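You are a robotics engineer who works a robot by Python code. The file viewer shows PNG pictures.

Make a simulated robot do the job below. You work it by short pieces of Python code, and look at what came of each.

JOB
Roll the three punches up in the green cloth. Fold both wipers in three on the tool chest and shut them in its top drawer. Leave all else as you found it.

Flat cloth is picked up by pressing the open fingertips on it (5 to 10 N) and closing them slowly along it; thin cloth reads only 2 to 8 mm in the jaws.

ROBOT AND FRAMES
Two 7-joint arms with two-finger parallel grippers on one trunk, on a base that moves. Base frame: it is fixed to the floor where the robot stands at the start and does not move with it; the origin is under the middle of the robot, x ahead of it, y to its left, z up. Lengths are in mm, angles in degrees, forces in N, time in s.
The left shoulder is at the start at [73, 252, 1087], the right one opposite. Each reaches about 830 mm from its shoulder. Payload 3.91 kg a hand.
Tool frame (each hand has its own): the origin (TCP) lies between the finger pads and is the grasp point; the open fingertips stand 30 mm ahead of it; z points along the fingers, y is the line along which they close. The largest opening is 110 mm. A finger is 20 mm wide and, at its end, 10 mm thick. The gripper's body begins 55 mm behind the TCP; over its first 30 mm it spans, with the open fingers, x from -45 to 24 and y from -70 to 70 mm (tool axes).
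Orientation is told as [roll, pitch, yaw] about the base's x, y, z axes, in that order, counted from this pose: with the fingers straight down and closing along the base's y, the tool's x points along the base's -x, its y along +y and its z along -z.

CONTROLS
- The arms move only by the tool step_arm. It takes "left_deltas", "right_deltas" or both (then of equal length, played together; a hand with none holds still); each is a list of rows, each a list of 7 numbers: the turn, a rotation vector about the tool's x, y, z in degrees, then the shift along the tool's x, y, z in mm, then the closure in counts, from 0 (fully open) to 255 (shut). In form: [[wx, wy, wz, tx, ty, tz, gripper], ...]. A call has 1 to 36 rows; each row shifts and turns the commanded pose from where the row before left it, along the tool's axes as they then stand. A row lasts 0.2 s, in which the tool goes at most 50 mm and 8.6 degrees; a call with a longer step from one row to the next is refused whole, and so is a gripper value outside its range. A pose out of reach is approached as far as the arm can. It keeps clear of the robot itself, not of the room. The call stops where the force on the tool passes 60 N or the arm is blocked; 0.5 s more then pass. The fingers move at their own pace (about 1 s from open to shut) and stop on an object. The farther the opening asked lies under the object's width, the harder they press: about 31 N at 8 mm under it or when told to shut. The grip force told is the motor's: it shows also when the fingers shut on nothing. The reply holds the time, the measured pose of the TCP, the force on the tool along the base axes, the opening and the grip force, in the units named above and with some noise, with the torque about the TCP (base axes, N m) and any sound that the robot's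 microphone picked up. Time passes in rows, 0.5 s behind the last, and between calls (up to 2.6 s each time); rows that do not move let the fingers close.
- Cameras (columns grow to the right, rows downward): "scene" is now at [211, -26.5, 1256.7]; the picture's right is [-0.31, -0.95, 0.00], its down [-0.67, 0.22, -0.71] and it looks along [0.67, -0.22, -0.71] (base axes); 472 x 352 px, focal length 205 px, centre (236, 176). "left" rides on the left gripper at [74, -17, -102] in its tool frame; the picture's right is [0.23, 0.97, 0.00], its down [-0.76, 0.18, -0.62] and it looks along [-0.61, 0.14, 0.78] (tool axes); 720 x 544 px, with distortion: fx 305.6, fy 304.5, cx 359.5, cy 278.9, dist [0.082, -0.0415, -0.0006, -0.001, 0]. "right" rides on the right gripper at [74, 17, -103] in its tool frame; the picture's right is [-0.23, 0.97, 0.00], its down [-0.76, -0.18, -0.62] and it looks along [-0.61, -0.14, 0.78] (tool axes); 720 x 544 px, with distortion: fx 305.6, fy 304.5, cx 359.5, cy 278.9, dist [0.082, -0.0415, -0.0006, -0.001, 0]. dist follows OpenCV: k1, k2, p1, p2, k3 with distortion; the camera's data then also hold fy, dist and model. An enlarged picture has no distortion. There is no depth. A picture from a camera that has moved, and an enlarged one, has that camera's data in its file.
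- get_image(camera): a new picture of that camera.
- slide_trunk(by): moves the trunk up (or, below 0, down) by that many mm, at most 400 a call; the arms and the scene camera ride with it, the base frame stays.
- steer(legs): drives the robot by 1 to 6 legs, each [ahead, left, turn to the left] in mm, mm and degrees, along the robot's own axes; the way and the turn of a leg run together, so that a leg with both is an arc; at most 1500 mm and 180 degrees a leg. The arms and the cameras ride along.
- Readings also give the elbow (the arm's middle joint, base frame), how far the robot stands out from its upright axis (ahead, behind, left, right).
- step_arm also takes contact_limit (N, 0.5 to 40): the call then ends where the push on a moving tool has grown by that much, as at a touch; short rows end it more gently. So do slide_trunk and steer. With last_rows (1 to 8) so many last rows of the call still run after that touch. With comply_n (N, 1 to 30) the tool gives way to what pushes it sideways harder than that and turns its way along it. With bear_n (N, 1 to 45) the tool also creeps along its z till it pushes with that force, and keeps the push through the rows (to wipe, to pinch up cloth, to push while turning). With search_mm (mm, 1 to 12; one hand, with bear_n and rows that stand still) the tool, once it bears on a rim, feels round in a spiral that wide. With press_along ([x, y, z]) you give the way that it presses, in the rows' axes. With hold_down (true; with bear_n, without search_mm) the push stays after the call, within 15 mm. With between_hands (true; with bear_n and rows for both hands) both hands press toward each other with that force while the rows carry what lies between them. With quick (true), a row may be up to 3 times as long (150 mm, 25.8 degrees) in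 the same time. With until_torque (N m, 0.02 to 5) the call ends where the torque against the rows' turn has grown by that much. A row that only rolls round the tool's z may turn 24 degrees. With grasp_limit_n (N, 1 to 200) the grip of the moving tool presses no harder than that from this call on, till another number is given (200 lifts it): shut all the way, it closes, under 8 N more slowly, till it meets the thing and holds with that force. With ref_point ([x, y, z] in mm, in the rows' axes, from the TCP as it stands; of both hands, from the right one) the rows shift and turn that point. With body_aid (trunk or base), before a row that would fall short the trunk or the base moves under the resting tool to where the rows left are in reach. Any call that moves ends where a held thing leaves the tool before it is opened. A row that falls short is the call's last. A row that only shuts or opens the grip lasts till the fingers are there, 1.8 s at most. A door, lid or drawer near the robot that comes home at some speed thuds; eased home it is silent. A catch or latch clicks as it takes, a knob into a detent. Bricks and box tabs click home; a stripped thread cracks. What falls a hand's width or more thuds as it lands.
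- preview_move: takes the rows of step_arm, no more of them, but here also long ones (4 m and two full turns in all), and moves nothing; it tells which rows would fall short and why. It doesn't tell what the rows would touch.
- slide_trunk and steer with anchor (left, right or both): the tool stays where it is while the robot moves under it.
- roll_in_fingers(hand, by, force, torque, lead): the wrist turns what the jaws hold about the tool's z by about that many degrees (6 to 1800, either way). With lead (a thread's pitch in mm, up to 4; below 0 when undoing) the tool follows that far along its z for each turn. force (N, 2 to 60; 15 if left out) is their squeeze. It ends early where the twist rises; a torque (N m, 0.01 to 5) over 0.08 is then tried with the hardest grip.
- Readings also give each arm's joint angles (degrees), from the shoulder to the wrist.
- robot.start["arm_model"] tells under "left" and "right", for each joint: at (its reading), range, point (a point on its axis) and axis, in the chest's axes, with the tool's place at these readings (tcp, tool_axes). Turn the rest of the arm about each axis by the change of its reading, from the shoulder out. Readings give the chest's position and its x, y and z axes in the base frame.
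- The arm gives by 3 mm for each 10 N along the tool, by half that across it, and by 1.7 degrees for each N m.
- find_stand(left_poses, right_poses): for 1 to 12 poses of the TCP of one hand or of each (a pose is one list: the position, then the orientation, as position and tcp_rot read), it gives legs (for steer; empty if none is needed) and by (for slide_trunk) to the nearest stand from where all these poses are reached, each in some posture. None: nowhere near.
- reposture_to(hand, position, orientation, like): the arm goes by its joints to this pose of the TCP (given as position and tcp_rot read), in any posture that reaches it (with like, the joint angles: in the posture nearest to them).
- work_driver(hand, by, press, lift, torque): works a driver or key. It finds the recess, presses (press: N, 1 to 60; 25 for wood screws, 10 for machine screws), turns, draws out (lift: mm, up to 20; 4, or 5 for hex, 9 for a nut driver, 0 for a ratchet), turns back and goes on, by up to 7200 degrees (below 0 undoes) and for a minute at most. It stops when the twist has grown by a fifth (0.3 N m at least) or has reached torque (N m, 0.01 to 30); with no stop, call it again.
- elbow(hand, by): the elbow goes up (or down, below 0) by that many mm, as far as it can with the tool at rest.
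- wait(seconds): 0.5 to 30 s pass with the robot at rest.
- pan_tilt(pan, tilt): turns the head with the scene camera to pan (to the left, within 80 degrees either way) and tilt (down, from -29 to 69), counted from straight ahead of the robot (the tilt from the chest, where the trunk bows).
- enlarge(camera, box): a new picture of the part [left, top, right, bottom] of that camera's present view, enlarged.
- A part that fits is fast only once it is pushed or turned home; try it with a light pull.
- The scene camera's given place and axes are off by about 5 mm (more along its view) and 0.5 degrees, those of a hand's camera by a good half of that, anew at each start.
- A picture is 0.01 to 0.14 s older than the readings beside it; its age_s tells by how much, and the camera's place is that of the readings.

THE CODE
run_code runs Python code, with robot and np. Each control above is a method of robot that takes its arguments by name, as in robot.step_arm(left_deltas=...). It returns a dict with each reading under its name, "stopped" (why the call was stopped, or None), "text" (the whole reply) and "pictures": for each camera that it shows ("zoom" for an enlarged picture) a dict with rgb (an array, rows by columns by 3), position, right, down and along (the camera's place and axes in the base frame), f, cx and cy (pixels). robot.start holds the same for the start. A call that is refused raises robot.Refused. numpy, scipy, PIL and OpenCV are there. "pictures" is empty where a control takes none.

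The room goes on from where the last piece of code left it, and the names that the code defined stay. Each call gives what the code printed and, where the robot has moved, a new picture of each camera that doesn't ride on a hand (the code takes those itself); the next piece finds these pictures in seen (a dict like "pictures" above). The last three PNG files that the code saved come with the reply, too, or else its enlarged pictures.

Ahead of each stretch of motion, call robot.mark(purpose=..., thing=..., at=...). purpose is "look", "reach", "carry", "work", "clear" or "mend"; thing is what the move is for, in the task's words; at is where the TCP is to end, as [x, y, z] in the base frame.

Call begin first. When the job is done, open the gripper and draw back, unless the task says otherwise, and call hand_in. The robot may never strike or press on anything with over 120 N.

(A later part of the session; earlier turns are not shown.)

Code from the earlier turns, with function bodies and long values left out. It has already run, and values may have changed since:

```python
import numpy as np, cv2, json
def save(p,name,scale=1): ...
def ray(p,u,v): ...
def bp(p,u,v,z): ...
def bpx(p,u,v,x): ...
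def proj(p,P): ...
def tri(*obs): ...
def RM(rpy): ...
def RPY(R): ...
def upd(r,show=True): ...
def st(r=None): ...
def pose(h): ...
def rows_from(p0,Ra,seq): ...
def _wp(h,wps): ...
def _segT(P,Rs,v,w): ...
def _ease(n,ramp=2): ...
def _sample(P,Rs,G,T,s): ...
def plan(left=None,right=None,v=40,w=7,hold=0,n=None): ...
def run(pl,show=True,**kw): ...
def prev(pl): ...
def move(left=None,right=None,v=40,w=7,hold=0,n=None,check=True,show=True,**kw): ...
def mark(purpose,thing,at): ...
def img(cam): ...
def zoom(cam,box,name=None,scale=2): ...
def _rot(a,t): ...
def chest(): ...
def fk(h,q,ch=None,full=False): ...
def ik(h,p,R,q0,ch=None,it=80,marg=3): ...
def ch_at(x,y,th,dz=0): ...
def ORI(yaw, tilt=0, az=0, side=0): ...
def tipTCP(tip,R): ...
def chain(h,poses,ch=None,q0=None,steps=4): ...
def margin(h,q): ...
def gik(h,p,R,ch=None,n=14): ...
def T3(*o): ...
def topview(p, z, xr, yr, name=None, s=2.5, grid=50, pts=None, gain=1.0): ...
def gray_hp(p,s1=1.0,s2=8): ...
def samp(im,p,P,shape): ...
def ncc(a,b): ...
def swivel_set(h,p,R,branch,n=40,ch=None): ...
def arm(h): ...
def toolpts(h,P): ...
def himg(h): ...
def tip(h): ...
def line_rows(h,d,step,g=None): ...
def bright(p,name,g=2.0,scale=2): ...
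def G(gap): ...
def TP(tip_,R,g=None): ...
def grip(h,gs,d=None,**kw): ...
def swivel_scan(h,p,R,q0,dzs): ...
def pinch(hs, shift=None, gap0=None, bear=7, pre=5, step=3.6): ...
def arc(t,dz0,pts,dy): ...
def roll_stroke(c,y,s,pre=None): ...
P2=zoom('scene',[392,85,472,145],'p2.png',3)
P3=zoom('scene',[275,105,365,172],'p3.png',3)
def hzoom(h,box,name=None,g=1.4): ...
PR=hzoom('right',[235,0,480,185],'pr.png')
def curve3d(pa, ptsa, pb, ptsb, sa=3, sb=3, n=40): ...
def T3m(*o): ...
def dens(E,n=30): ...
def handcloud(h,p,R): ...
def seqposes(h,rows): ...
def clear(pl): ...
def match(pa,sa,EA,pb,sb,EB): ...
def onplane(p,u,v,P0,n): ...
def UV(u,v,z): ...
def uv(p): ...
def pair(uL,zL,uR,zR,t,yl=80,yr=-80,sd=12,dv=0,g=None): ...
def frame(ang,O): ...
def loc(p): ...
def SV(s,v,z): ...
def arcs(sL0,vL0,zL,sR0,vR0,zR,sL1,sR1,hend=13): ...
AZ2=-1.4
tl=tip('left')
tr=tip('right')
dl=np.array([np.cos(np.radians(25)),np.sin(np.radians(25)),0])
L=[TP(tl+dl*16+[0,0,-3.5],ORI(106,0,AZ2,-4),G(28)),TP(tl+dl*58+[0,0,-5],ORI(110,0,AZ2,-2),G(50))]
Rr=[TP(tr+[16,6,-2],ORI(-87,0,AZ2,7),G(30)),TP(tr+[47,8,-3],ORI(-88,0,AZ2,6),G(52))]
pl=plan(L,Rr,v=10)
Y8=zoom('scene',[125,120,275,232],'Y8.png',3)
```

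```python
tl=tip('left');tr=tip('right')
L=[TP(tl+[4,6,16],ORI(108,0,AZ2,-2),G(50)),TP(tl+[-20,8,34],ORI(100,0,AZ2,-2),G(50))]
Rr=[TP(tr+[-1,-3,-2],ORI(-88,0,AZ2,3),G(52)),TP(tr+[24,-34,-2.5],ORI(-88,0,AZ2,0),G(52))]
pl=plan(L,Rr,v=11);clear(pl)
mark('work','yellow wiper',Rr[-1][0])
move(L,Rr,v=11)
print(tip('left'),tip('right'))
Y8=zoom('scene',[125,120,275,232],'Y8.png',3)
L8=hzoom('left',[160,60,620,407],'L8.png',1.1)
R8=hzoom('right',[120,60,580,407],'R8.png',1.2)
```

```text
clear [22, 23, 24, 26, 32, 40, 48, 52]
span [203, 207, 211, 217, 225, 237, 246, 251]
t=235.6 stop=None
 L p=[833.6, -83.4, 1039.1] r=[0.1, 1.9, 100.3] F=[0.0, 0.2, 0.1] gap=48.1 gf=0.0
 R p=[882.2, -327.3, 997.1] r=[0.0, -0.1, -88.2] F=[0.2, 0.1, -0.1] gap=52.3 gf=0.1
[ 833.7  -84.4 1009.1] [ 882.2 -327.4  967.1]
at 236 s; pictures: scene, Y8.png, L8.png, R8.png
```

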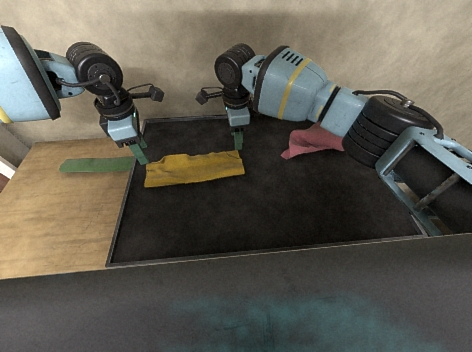

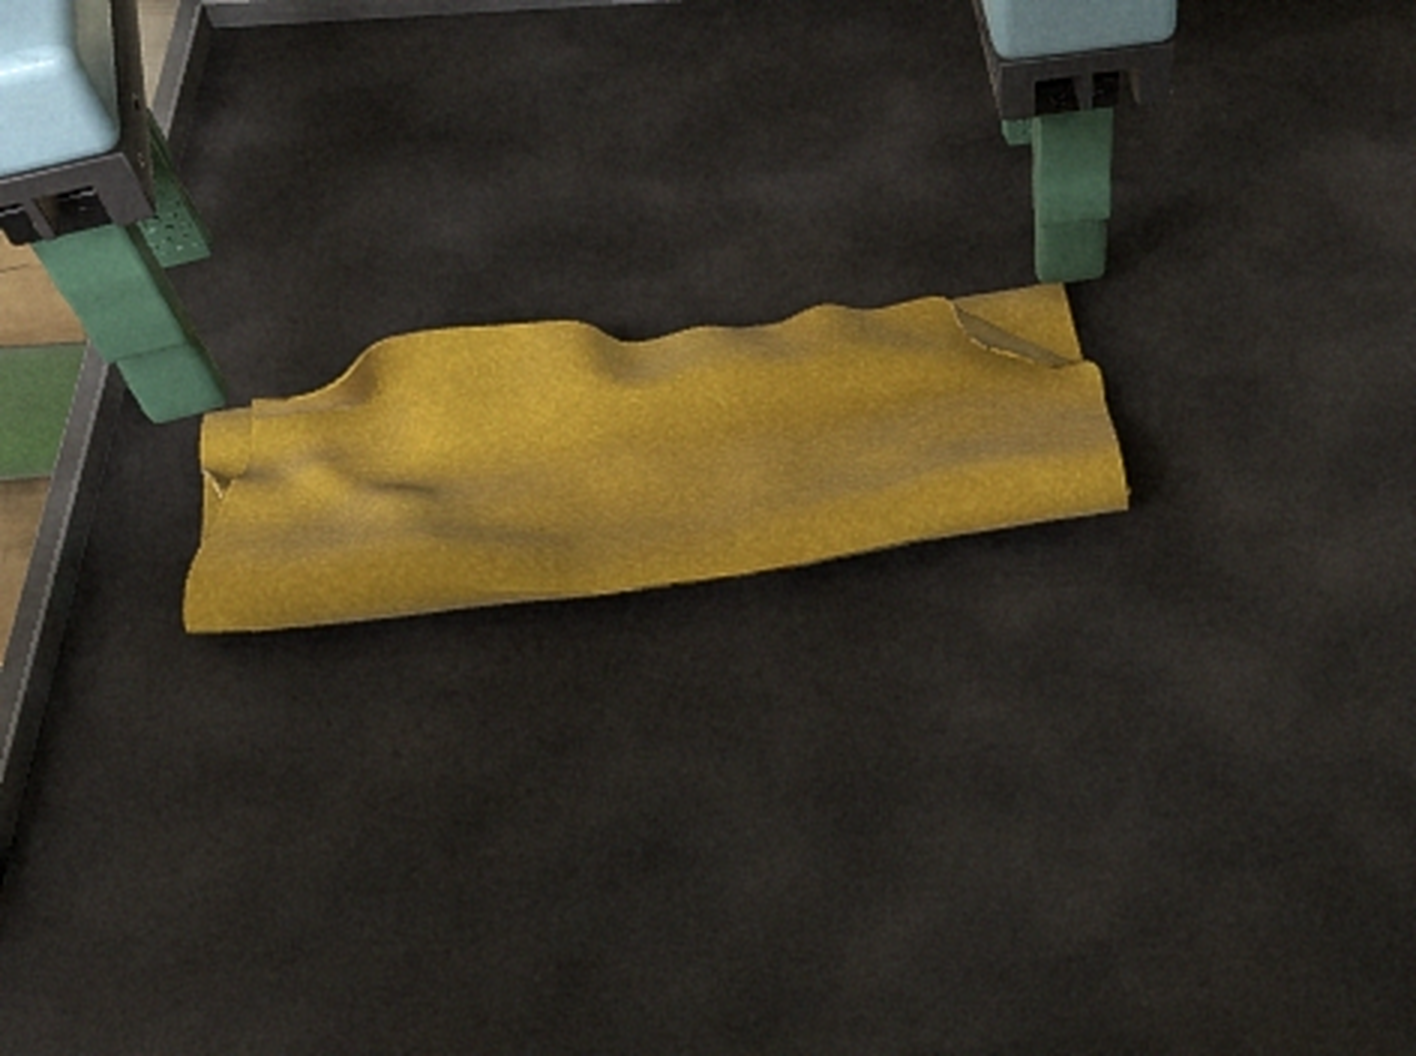

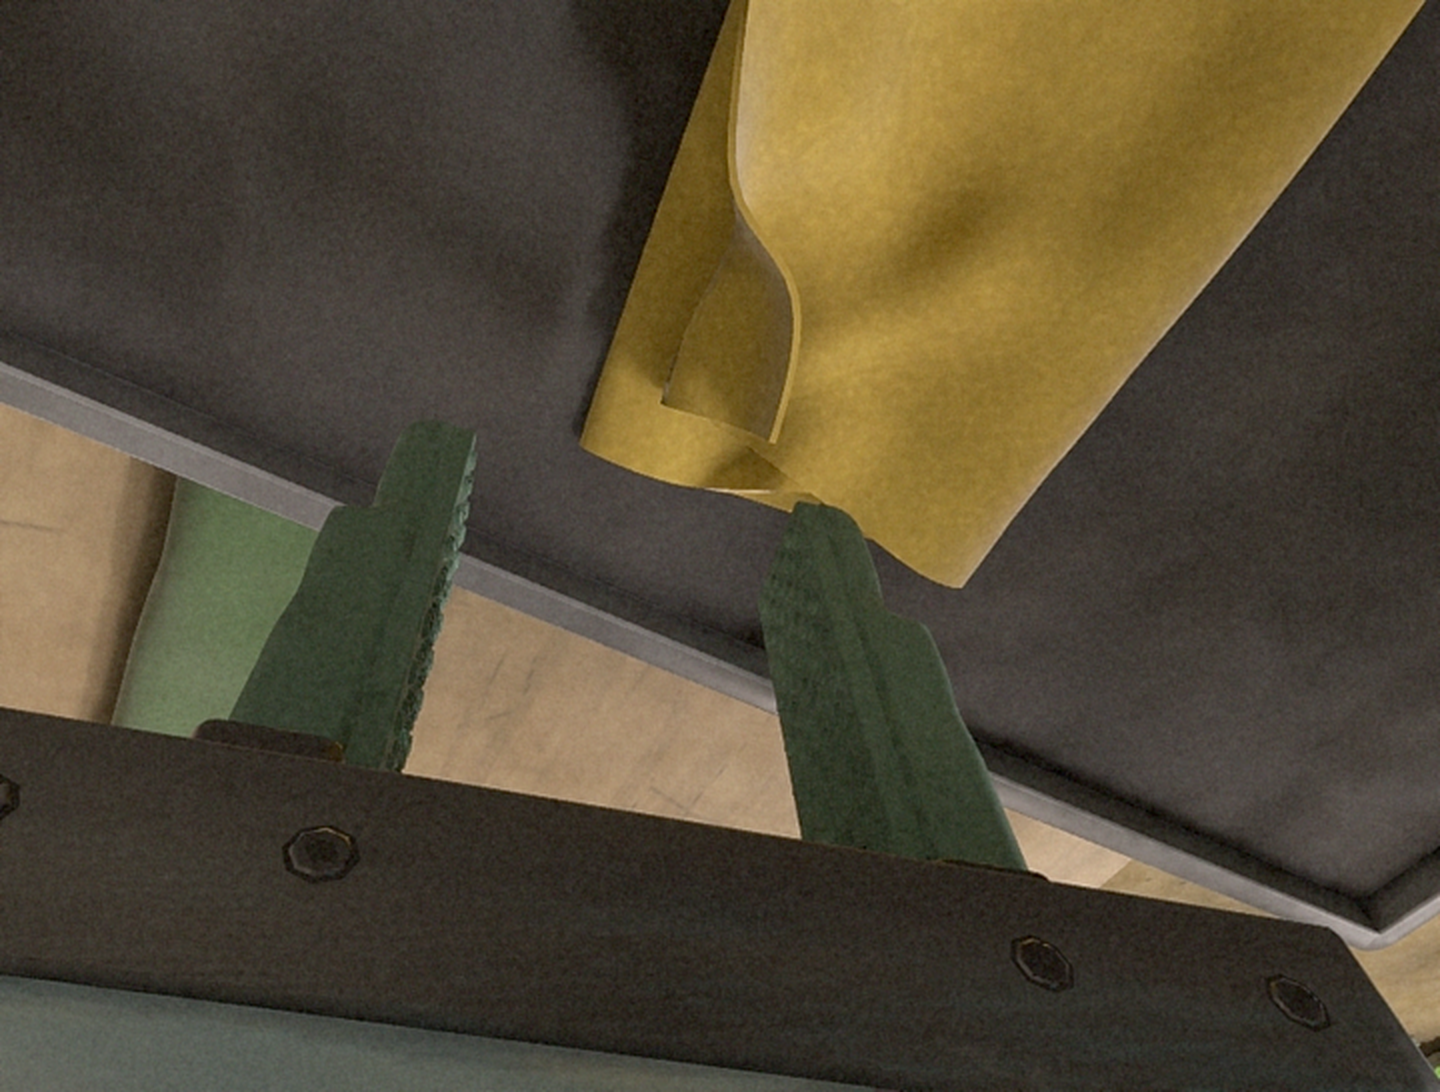

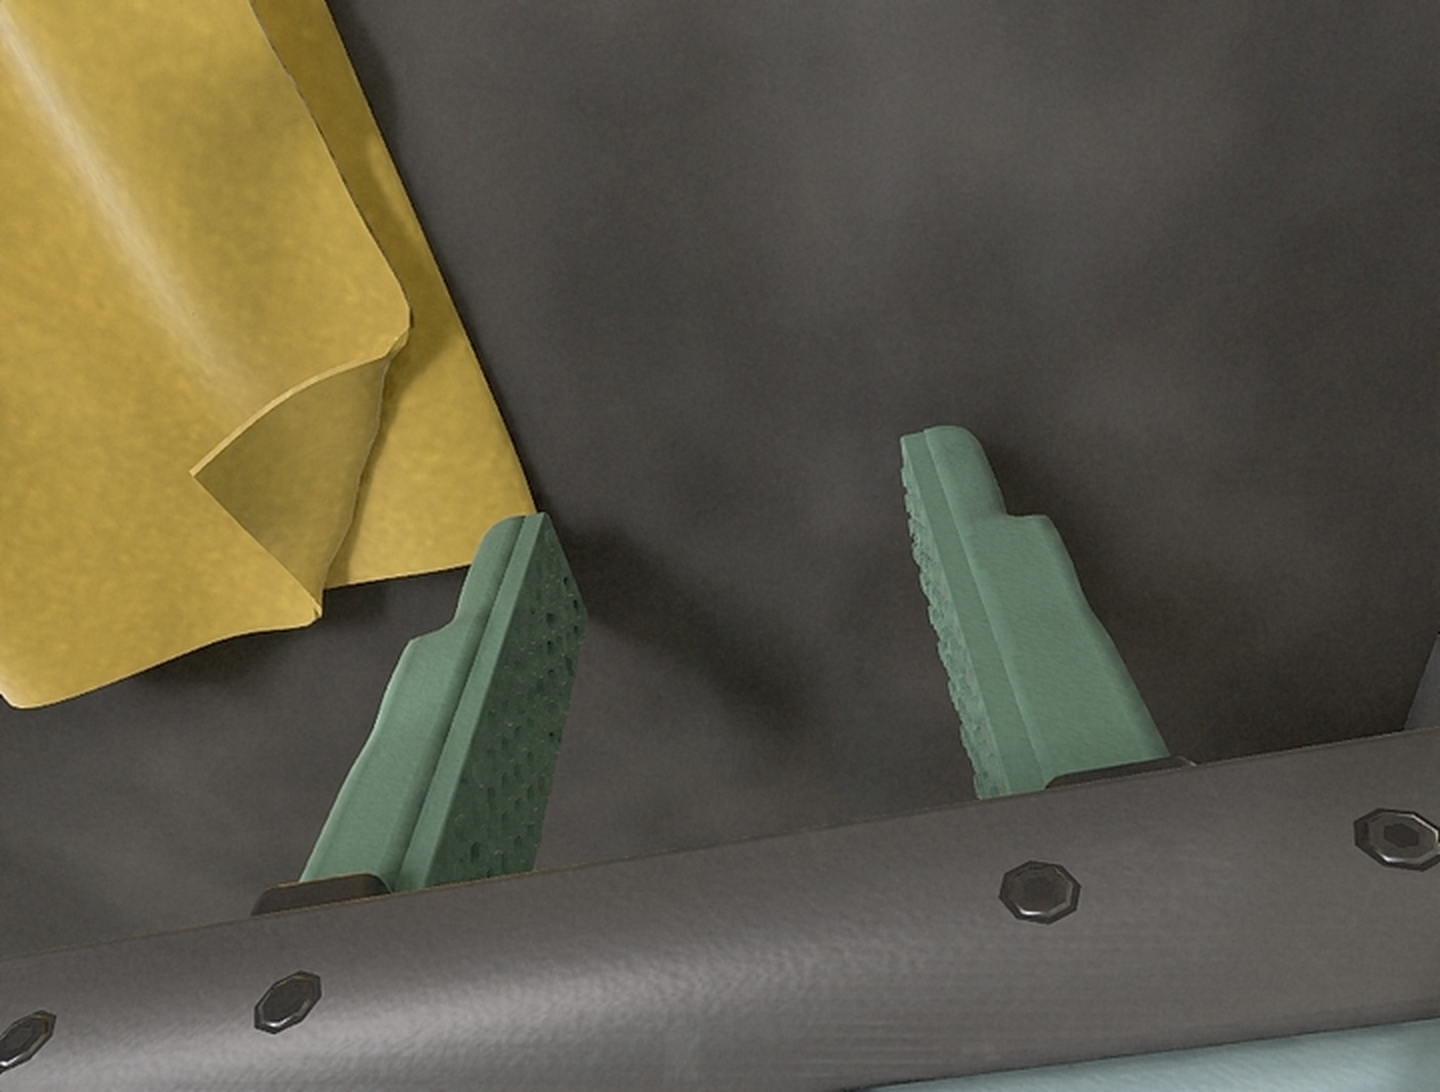

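```python
print('L corner',T3m((L8,2,773,442),(Y8,3,252,400)))
match(L8,2,[(797,330),(775,255),(738,195),(733,120),(745,0)],Y8,3,[(252,400),(290,398),(335,385),(365,350),(400,333),(480,323),(580,321),(610,336),(640,341)])
print('R dogear',T3m((R8,2,191,472),(Y8,3,990,348)),T3m((R8,2,408,325),(Y8,3,945,297)),T3m((R8,2,320,615),(Y8,3,1092,362)))
print('L base',bp(L8,663/2,403/2,972),bp(L8,740/2,225/2,972),'far',bp(L8,582/2,445/2,968),'near',bp(L8,958/2,588/2,970))
print('near L',T3m((L8,2,960,585),(Y8,3,186,615)))
topview(Y8,970,(700,900),(-360,-30),'T.png',s=4,grid=20)
```

```text
L corner (array([814.7, -97.5, 992.5]), [2.8, 2.8])
(797, 330) [338. 382.] (array([ 820. , -117.5,  991.2]), [0.0, 0.0])
(775, 255) [368. 348.] (array([ 829. , -126.1,  993.9]), [0.0, 0.0])
(738, 195) [390. 338.] (array([ 836.7, -130.3,  989.1]), [0.0, 0.0])
(733, 120) [421. 330.] (array([ 841.3, -138.4,  986.2]), [0.1, 0.1])
(745, 0) [469. 324.] (array([ 845.7, -151.2,  982.1]), [0.1, 0.1])
R dogear (array([ 815.6, -300.9,  980.3]), [2.5, 2.5]) (array([ 847.7, -290.7,  969.8]), [2.3, 2.3]) (array([ 815.2, -331.8,  969.2]), [2.3, 2.3])
L base [830.4 -92.5 972. ] [ 831.3 -124.5  972. ] far [840.3 -77.7 968. ] near [757.3 -80.2 970. ]
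near L (array([757.8, -78.9, 971.9]), [2.7, 2.7])
at 236 s; pictures: T.png
```

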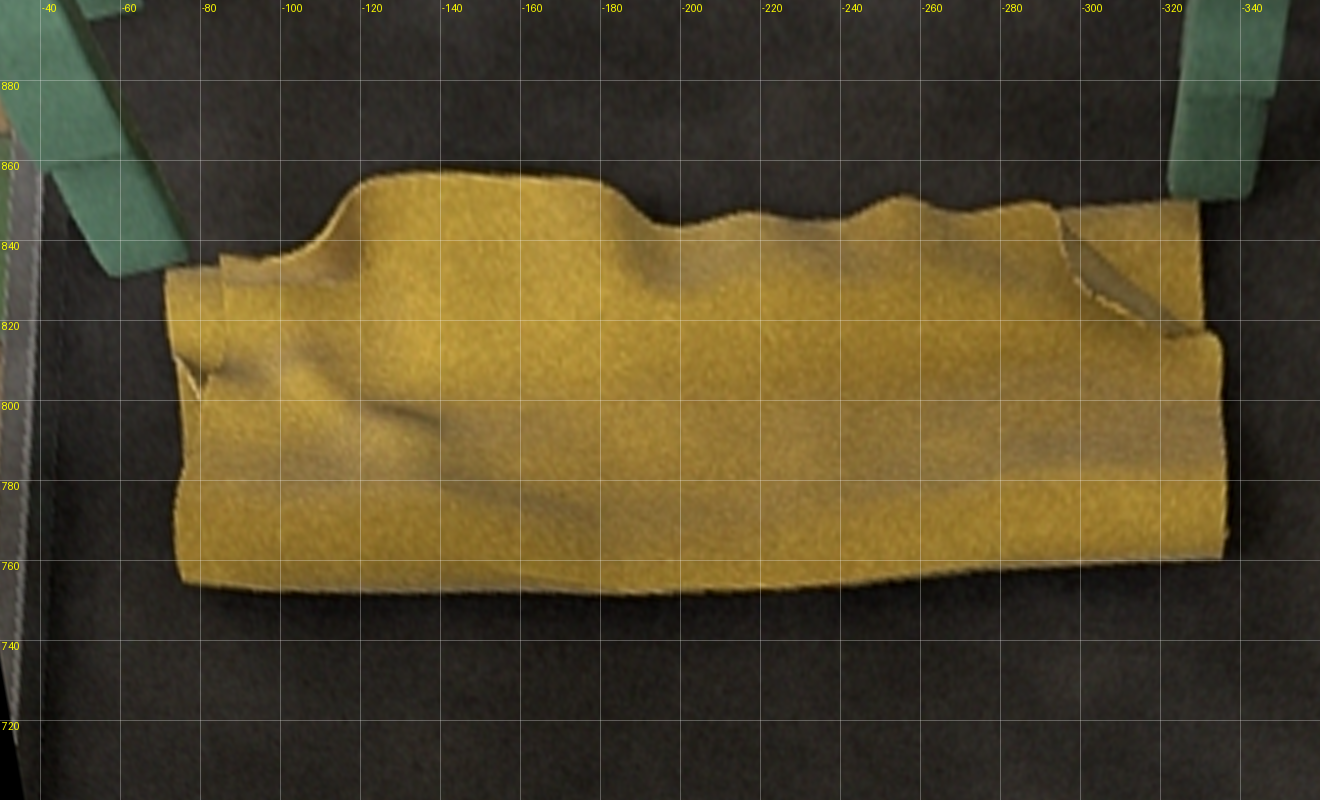

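```python
RLs=ORI(96,0,AZ2,-4);RRs=ORI(-88,0,AZ2,4)
L=[TP([828,-96,1008],RLs),TP([823,-106,1000],RLs),TP([823,-107,976],RLs),TP([846,-105,973.5],RLs),TP([872,-100,972.5],RLs)]
Rr=[TP([868,-318,992],RRs),TP([828,-291,990],RRs),TP([826,-290,969],RRs),TP([848,-307,968],RRs),TP([874,-328,966.5],RRs)]
pl=plan(L,Rr,v=14);clear(pl)
mark('work','yellow wiper',Rr[-1][0])
move(L,Rr,v=14)
print(tip('left'),tip('right'))
Y8=zoom('scene',[125,120,275,232],'Y8.png',3)
L8=hzoom('left',[160,60,620,407],'L8.png',1.1)
R8=hzoom('right',[120,60,580,407],'R8.png',1.2)
```

```text
clear [51, 49, 44, 34, 20, 8, 3, 3, 5, 15, 25, 35, 42, 46]
span [247, 239, 228, 216, 202, 189, 185, 183, 185, 196, 207, 217, 224, 228]
t=238.7 stop=None
 L p=[872.1, -98.2, 1002.4] r=[0.8, 4.0, 96.3] F=[-0.3, 0.0, 0.4] gap=48.1 gf=0.0
 R p=[873.6, -329.8, 996.6] r=[0.3, 3.9, -87.6] F=[0.3, -0.1, 0.0] gap=52.3 gf=0.0
[ 871.9 -100.3  972.5] [ 873.7 -327.8  966.7]
at 239 s; pictures: scene, Y8.png, L8.png, R8.png
```

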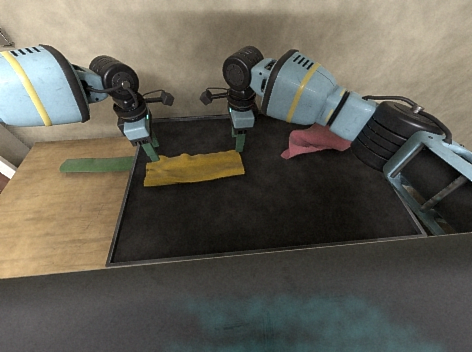

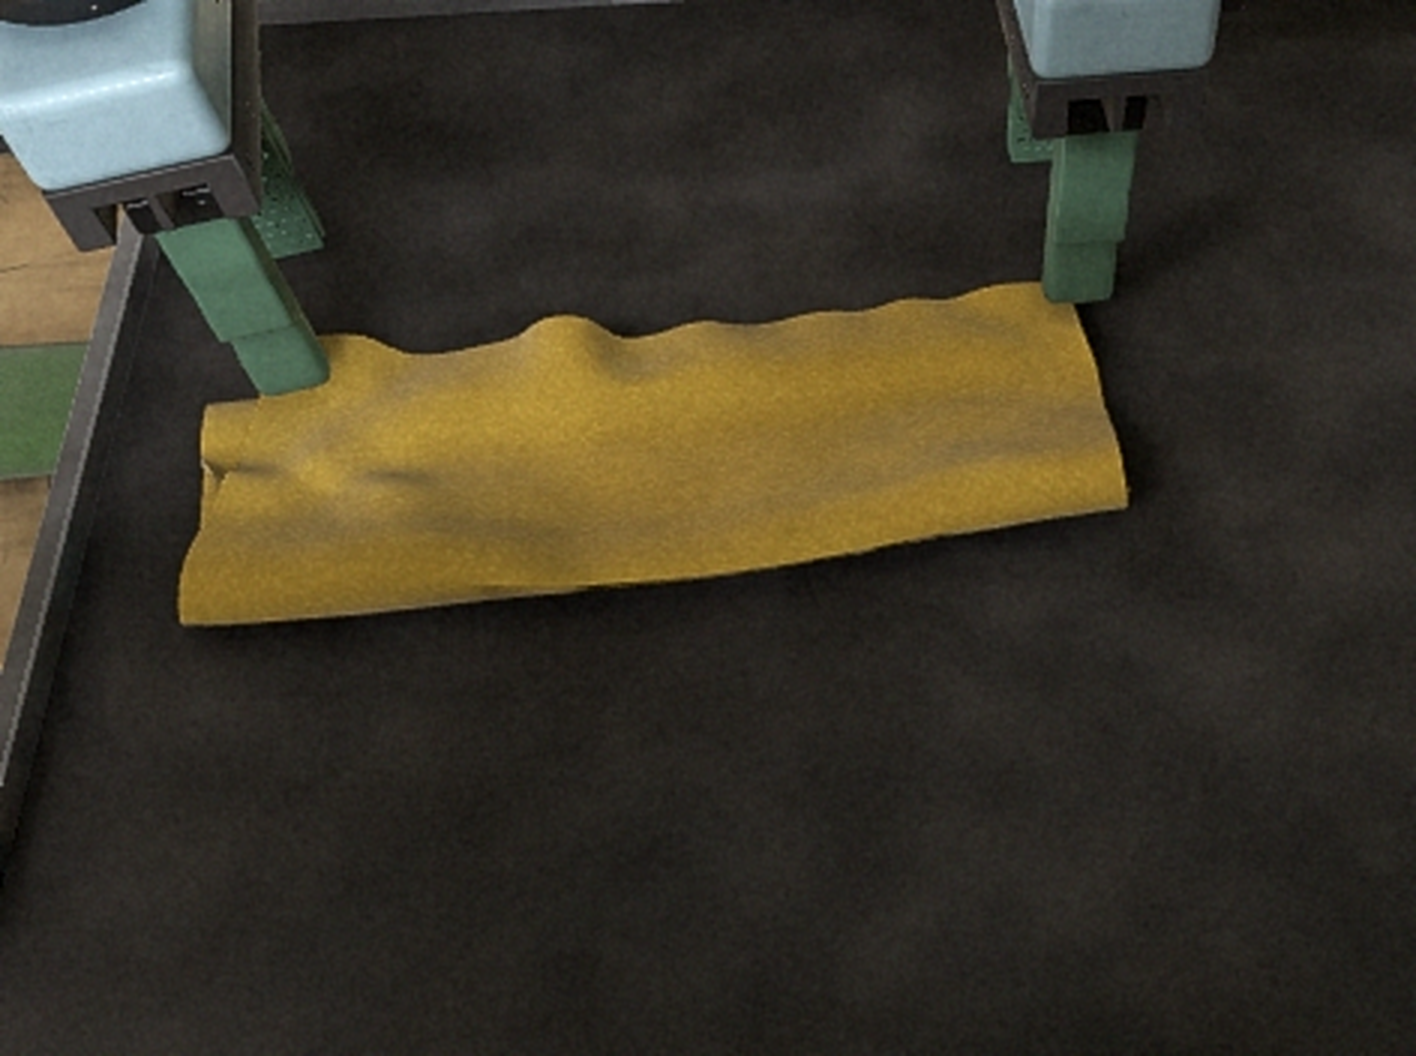

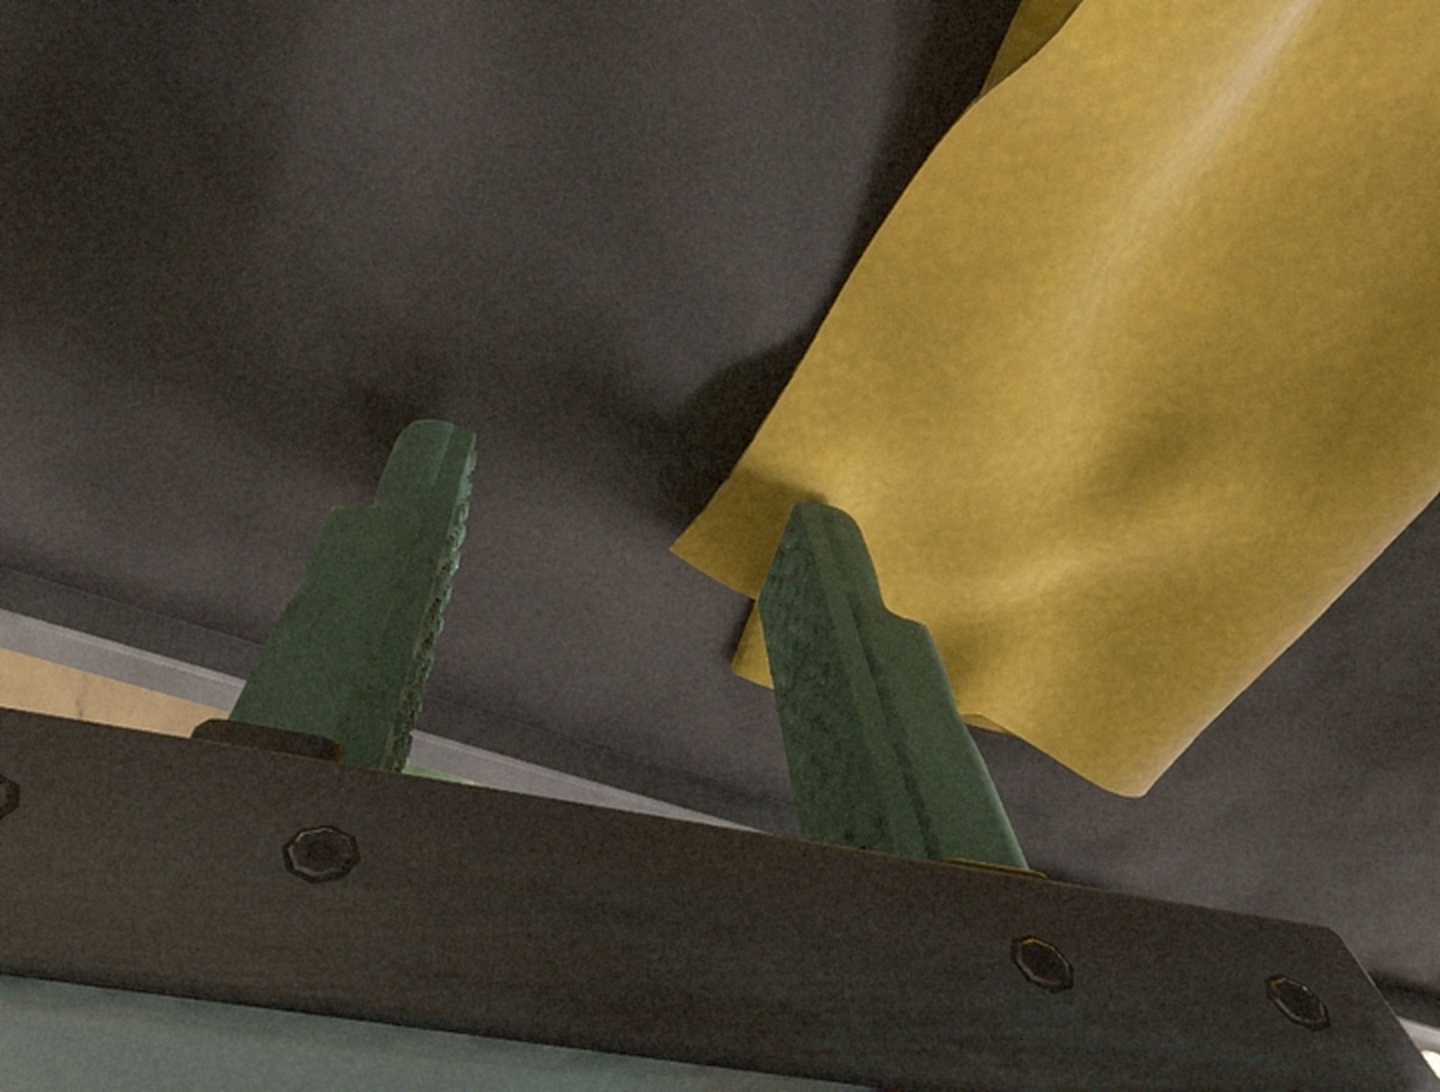

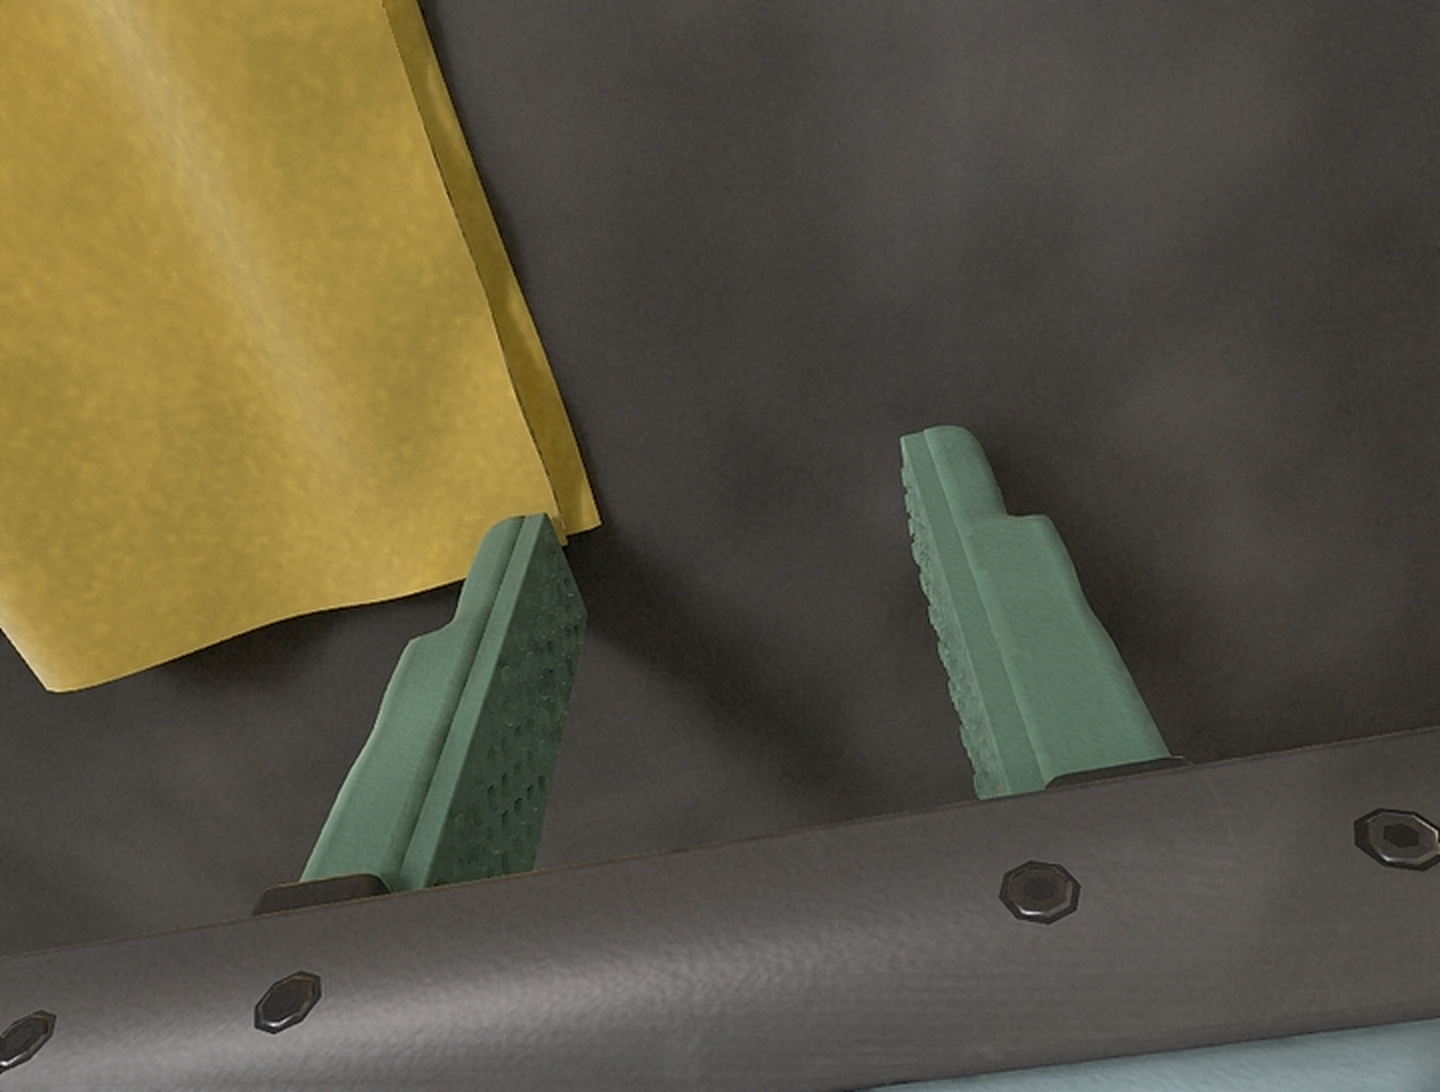

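```python
P4=zoom('scene',[275,105,365,172],'P4.png',3)
for nm in ['P2','P3','PR']:
    q=globals()[nm];print(nm,q['position'],q['rgb'].shape)
save(P3,'P3.png',3);bright(PR,'PR.png',1.3)
```

```text
P2 [ 398.5  157.5 1409.8] (352, 472, 3)
P3 [ 438.7 -266.9 1410. ] (352, 472, 3)
PR [ 659.3 -591.2 1318.9] (546, 720, 3)
at 239 s; pictures: P4.png, P3.png, PR.png
```

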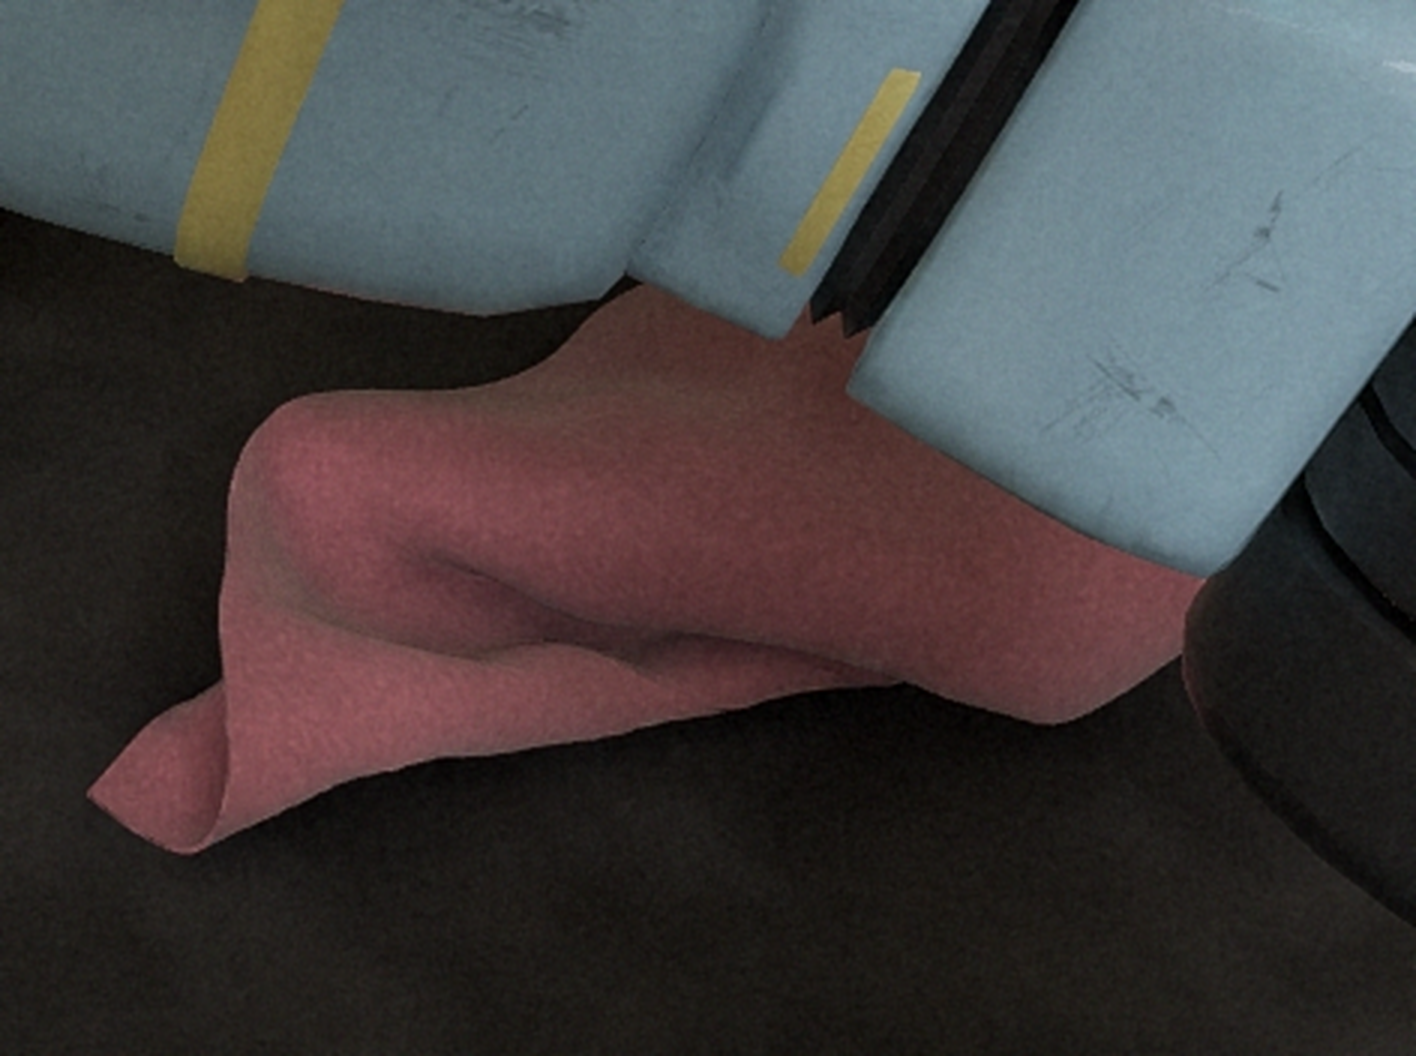

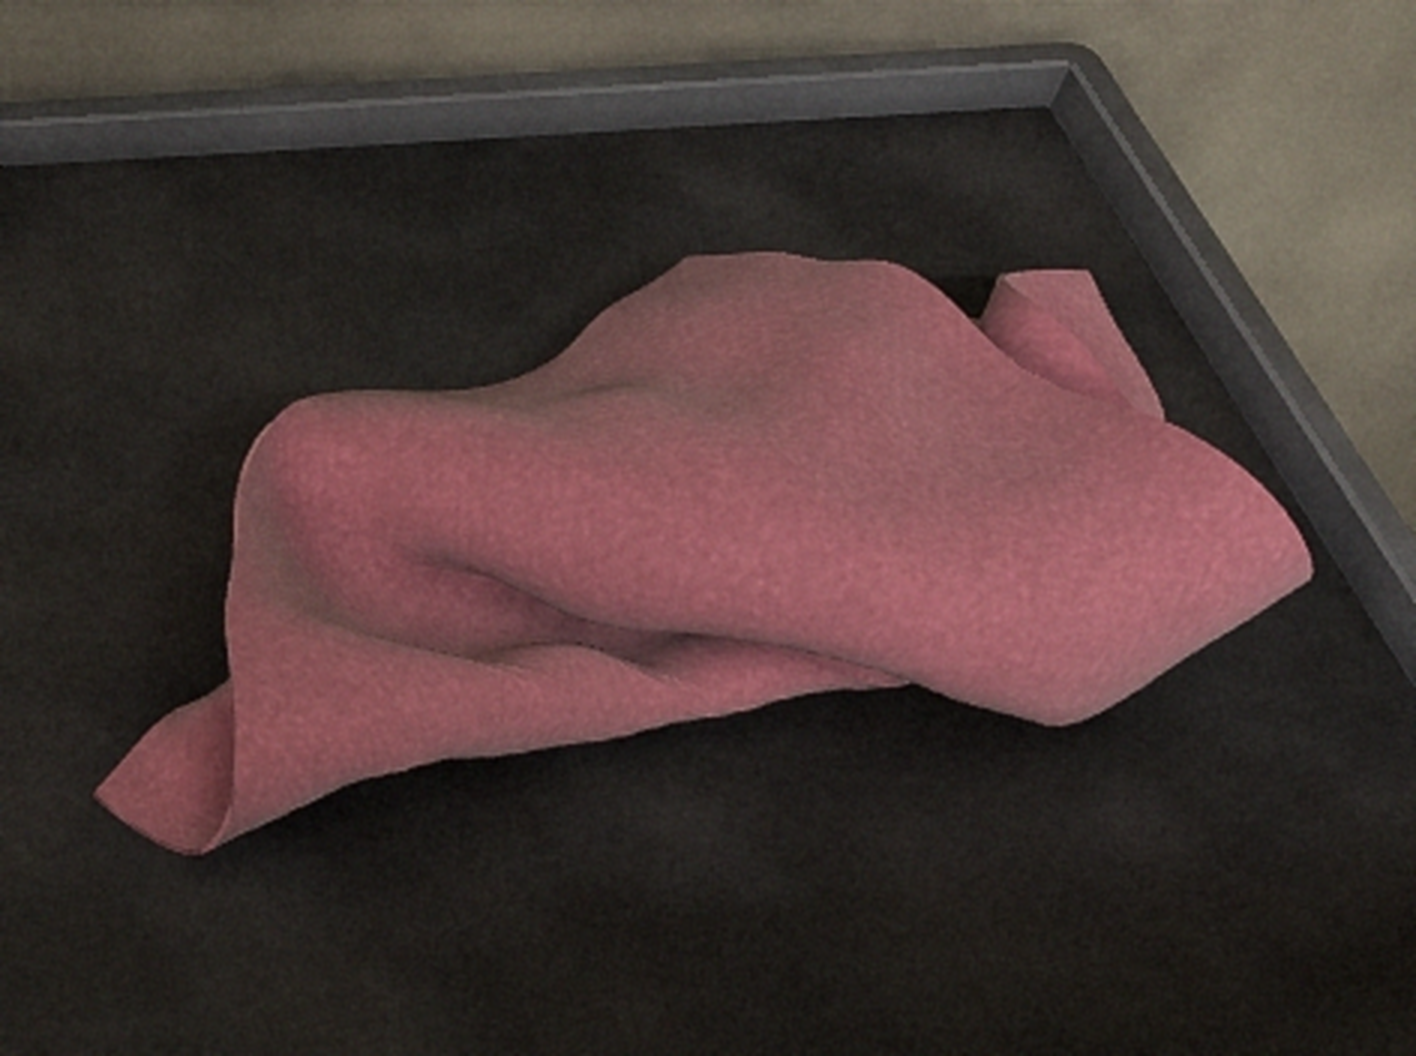

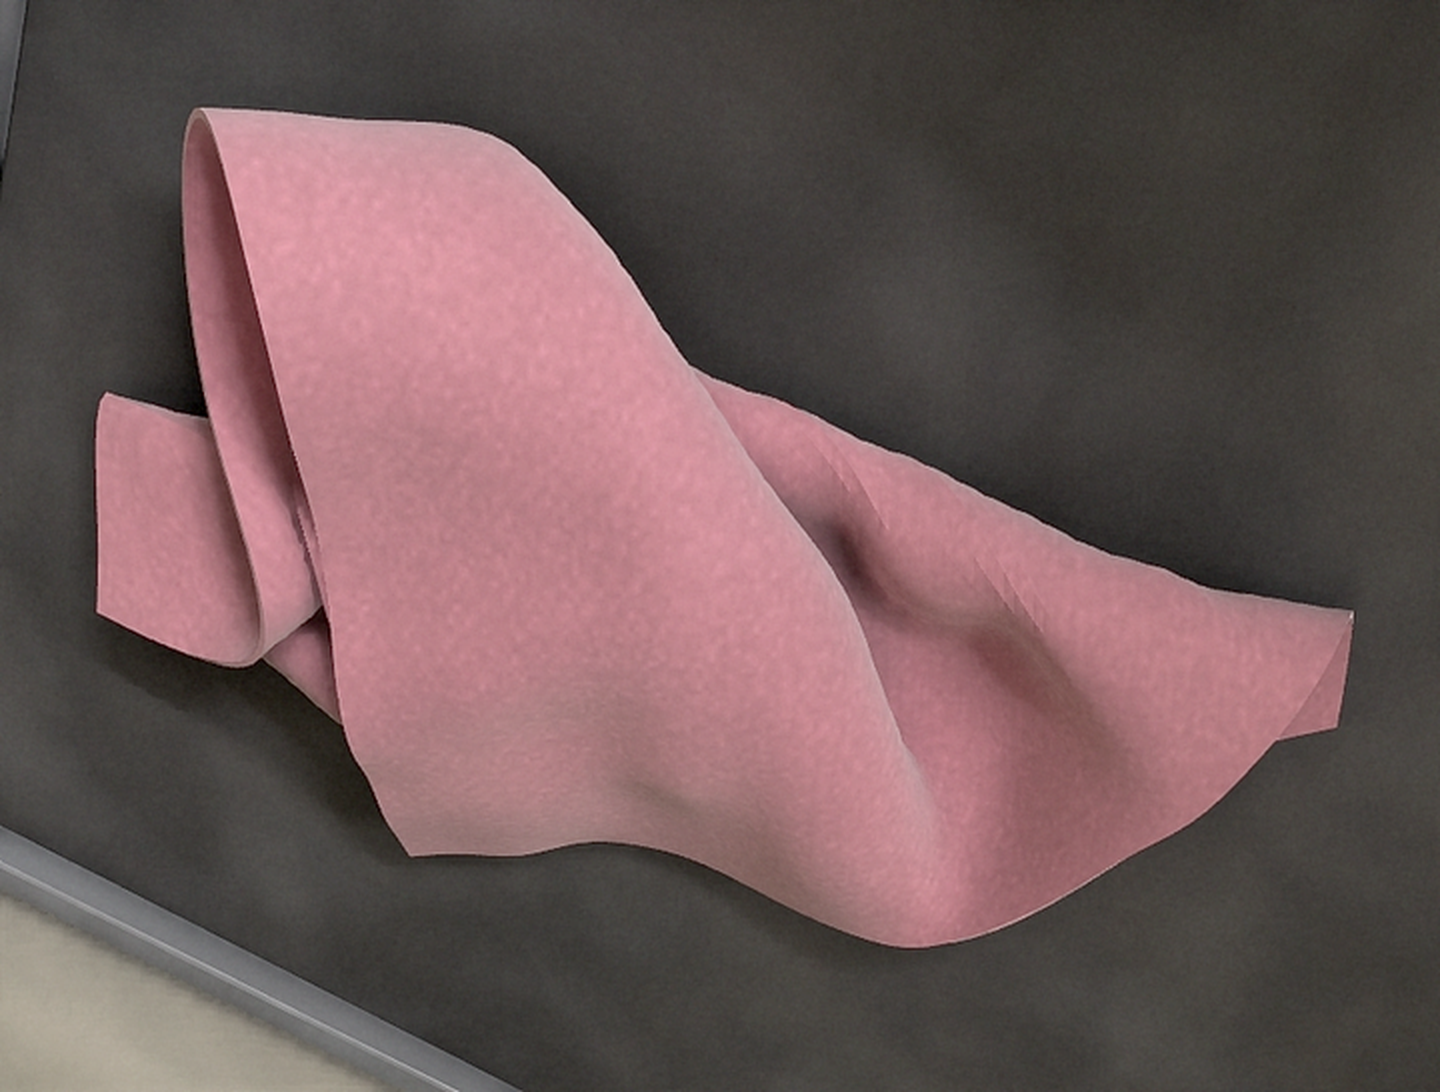

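```python
print('P',T3m((P3,3,95,796),(PR,2,1337,727),(P2,3,318,834)),T3m((P3,3,95,796),(PR,2,1337,727)))
print('Q',T3m((P3,3,686,257),(PR,2,411,856),(P2,3,718,321)),T3m((P3,3,686,257),(PR,2,411,856)))
print('T',T3m((P3,3,1088,270),(PR,2,97,612)))
def match2(pa,sa,EA,pb,sb,EB,n=40):
    # monotone matching of two polylines by dynamic programming on ray distance
    A=dens(np.array(EA,float),6);B=dens(np.array(EB,float),12)
    A=np.vstack([A,EA[-1]]);B=np.vstack([B,EB[-1]])
    RA=[ray(pa,*(a/sa)) for a in A];RB_=[ray(pb,*(b/sb)) for b in B]
    oa,ob=RA[0][0],RB_[0][0];DA=np.array([r[1] for r in RA]);DB=np.array([r[1] for r in RB_])
    N=np.cross(DA[:,None],DB[None]);C=np.abs(N@(ob-oa))/np.linalg.norm(N,axis=2)
    D=np.full(C.shape,1e9);D[0]=C[0]+np.arange(len(B))*0.5;bk=np.zeros(C.shape,int)
    for i in range(1,len(A)):
        for j in range(len(B)):
            lo=max(0,j-8);c=D[i-1,lo:j+1]+0.03*(j-np.arange(lo,j+1)-len(B)/len(A))**2;k=c.argmin();D[i,j]=C[i,j]+c[k];bk[i,j]=lo+k
    j=len(B)-1;X=[]
    for i in range(len(A)-1,-1,-1):
        X.append(tri((pa,*(A[i]/sa)),(pb,*(B[j]/sb)))[0]);j=bk[i,j]
    return np.array(X[::-1])
X=match2(PR,2,[(1337,727),(1353,615),(1320,680),(1280,740),(1200,820),(1100,875),(1000,927),(910,947),(800,915),(700,860),(600,843),(520,854),(411,856)],P3,3,[(95,796),(150,840),(200,853),(232,810),(235,720),(226,620),(236,500),(255,440),(300,400),(400,391),(480,388),(550,362),(610,305),(660,280),(686,257)])
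print(X[::6].round());print(np.linalg.norm(np.diff(X[::6],axis=0),axis=1).sum())
X2=match2(PR,2,[(411,856),(375,790),(345,730),(325,590),(295,460),(250,280),(205,110)],P3,3,[(686,257),(770,252),(830,260),(890,262),(940,290),(1000,350),(1070,390),(1165,420),(1250,470),(1295,520),(1311,570)])
print(X2[::6].round());print(np.linalg.norm(np.diff(X2[::6],axis=0),axis=1).sum())
topview(P3,985,(780,1020),(-720,-400),'T.png',s=4,grid=20,gain=1.3)
topview(PR,985,(780,1020),(-720,-400),'T2.png',s=4,grid=20,gain=1.3)
```

```text
P (array([ 811.5, -447.9,  969.4]), [1.8, 2.1, 2.9]) (array([ 808.5, -448.7,  971.8]), [0.4, 0.4])
Q (array([ 923.5, -598.4,  983.6]), [2.8, 4.1, 4.1]) (array([ 916. , -597.2,  989.3]), [1.7, 1.7])
T (array([ 888.1, -663.3, 1001.8]), [1.2, 1.2])
[[ 808. -449.  972.]
 [ 789. -462.  976.]
 [ 794. -465.  992.]
 [ 803. -467.  999.]
 [ 821. -470. 1002.]
 [ 841. -478.  998.]
 [ 862. -487.  995.]
 [ 877. -500.  995.]
 [ 878. -524.  998.]
 [ 873. -547. 1005.]
 [ 896. -563.  984.]
 [ 917. -577.  968.]
 [ 916. -597.  989.]]
276.9430321393441
[[ 906. -598. 1000.]
 [ 885. -607. 1014.]
 [ 874. -615. 1018.]
 [ 853. -625. 1016.]
 [ 832. -634. 1022.]
 [ 809. -645. 1025.]
 [ 799. -659. 1009.]]
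136.44993612731074
at 239 s; pictures: T.png, T2.png
```

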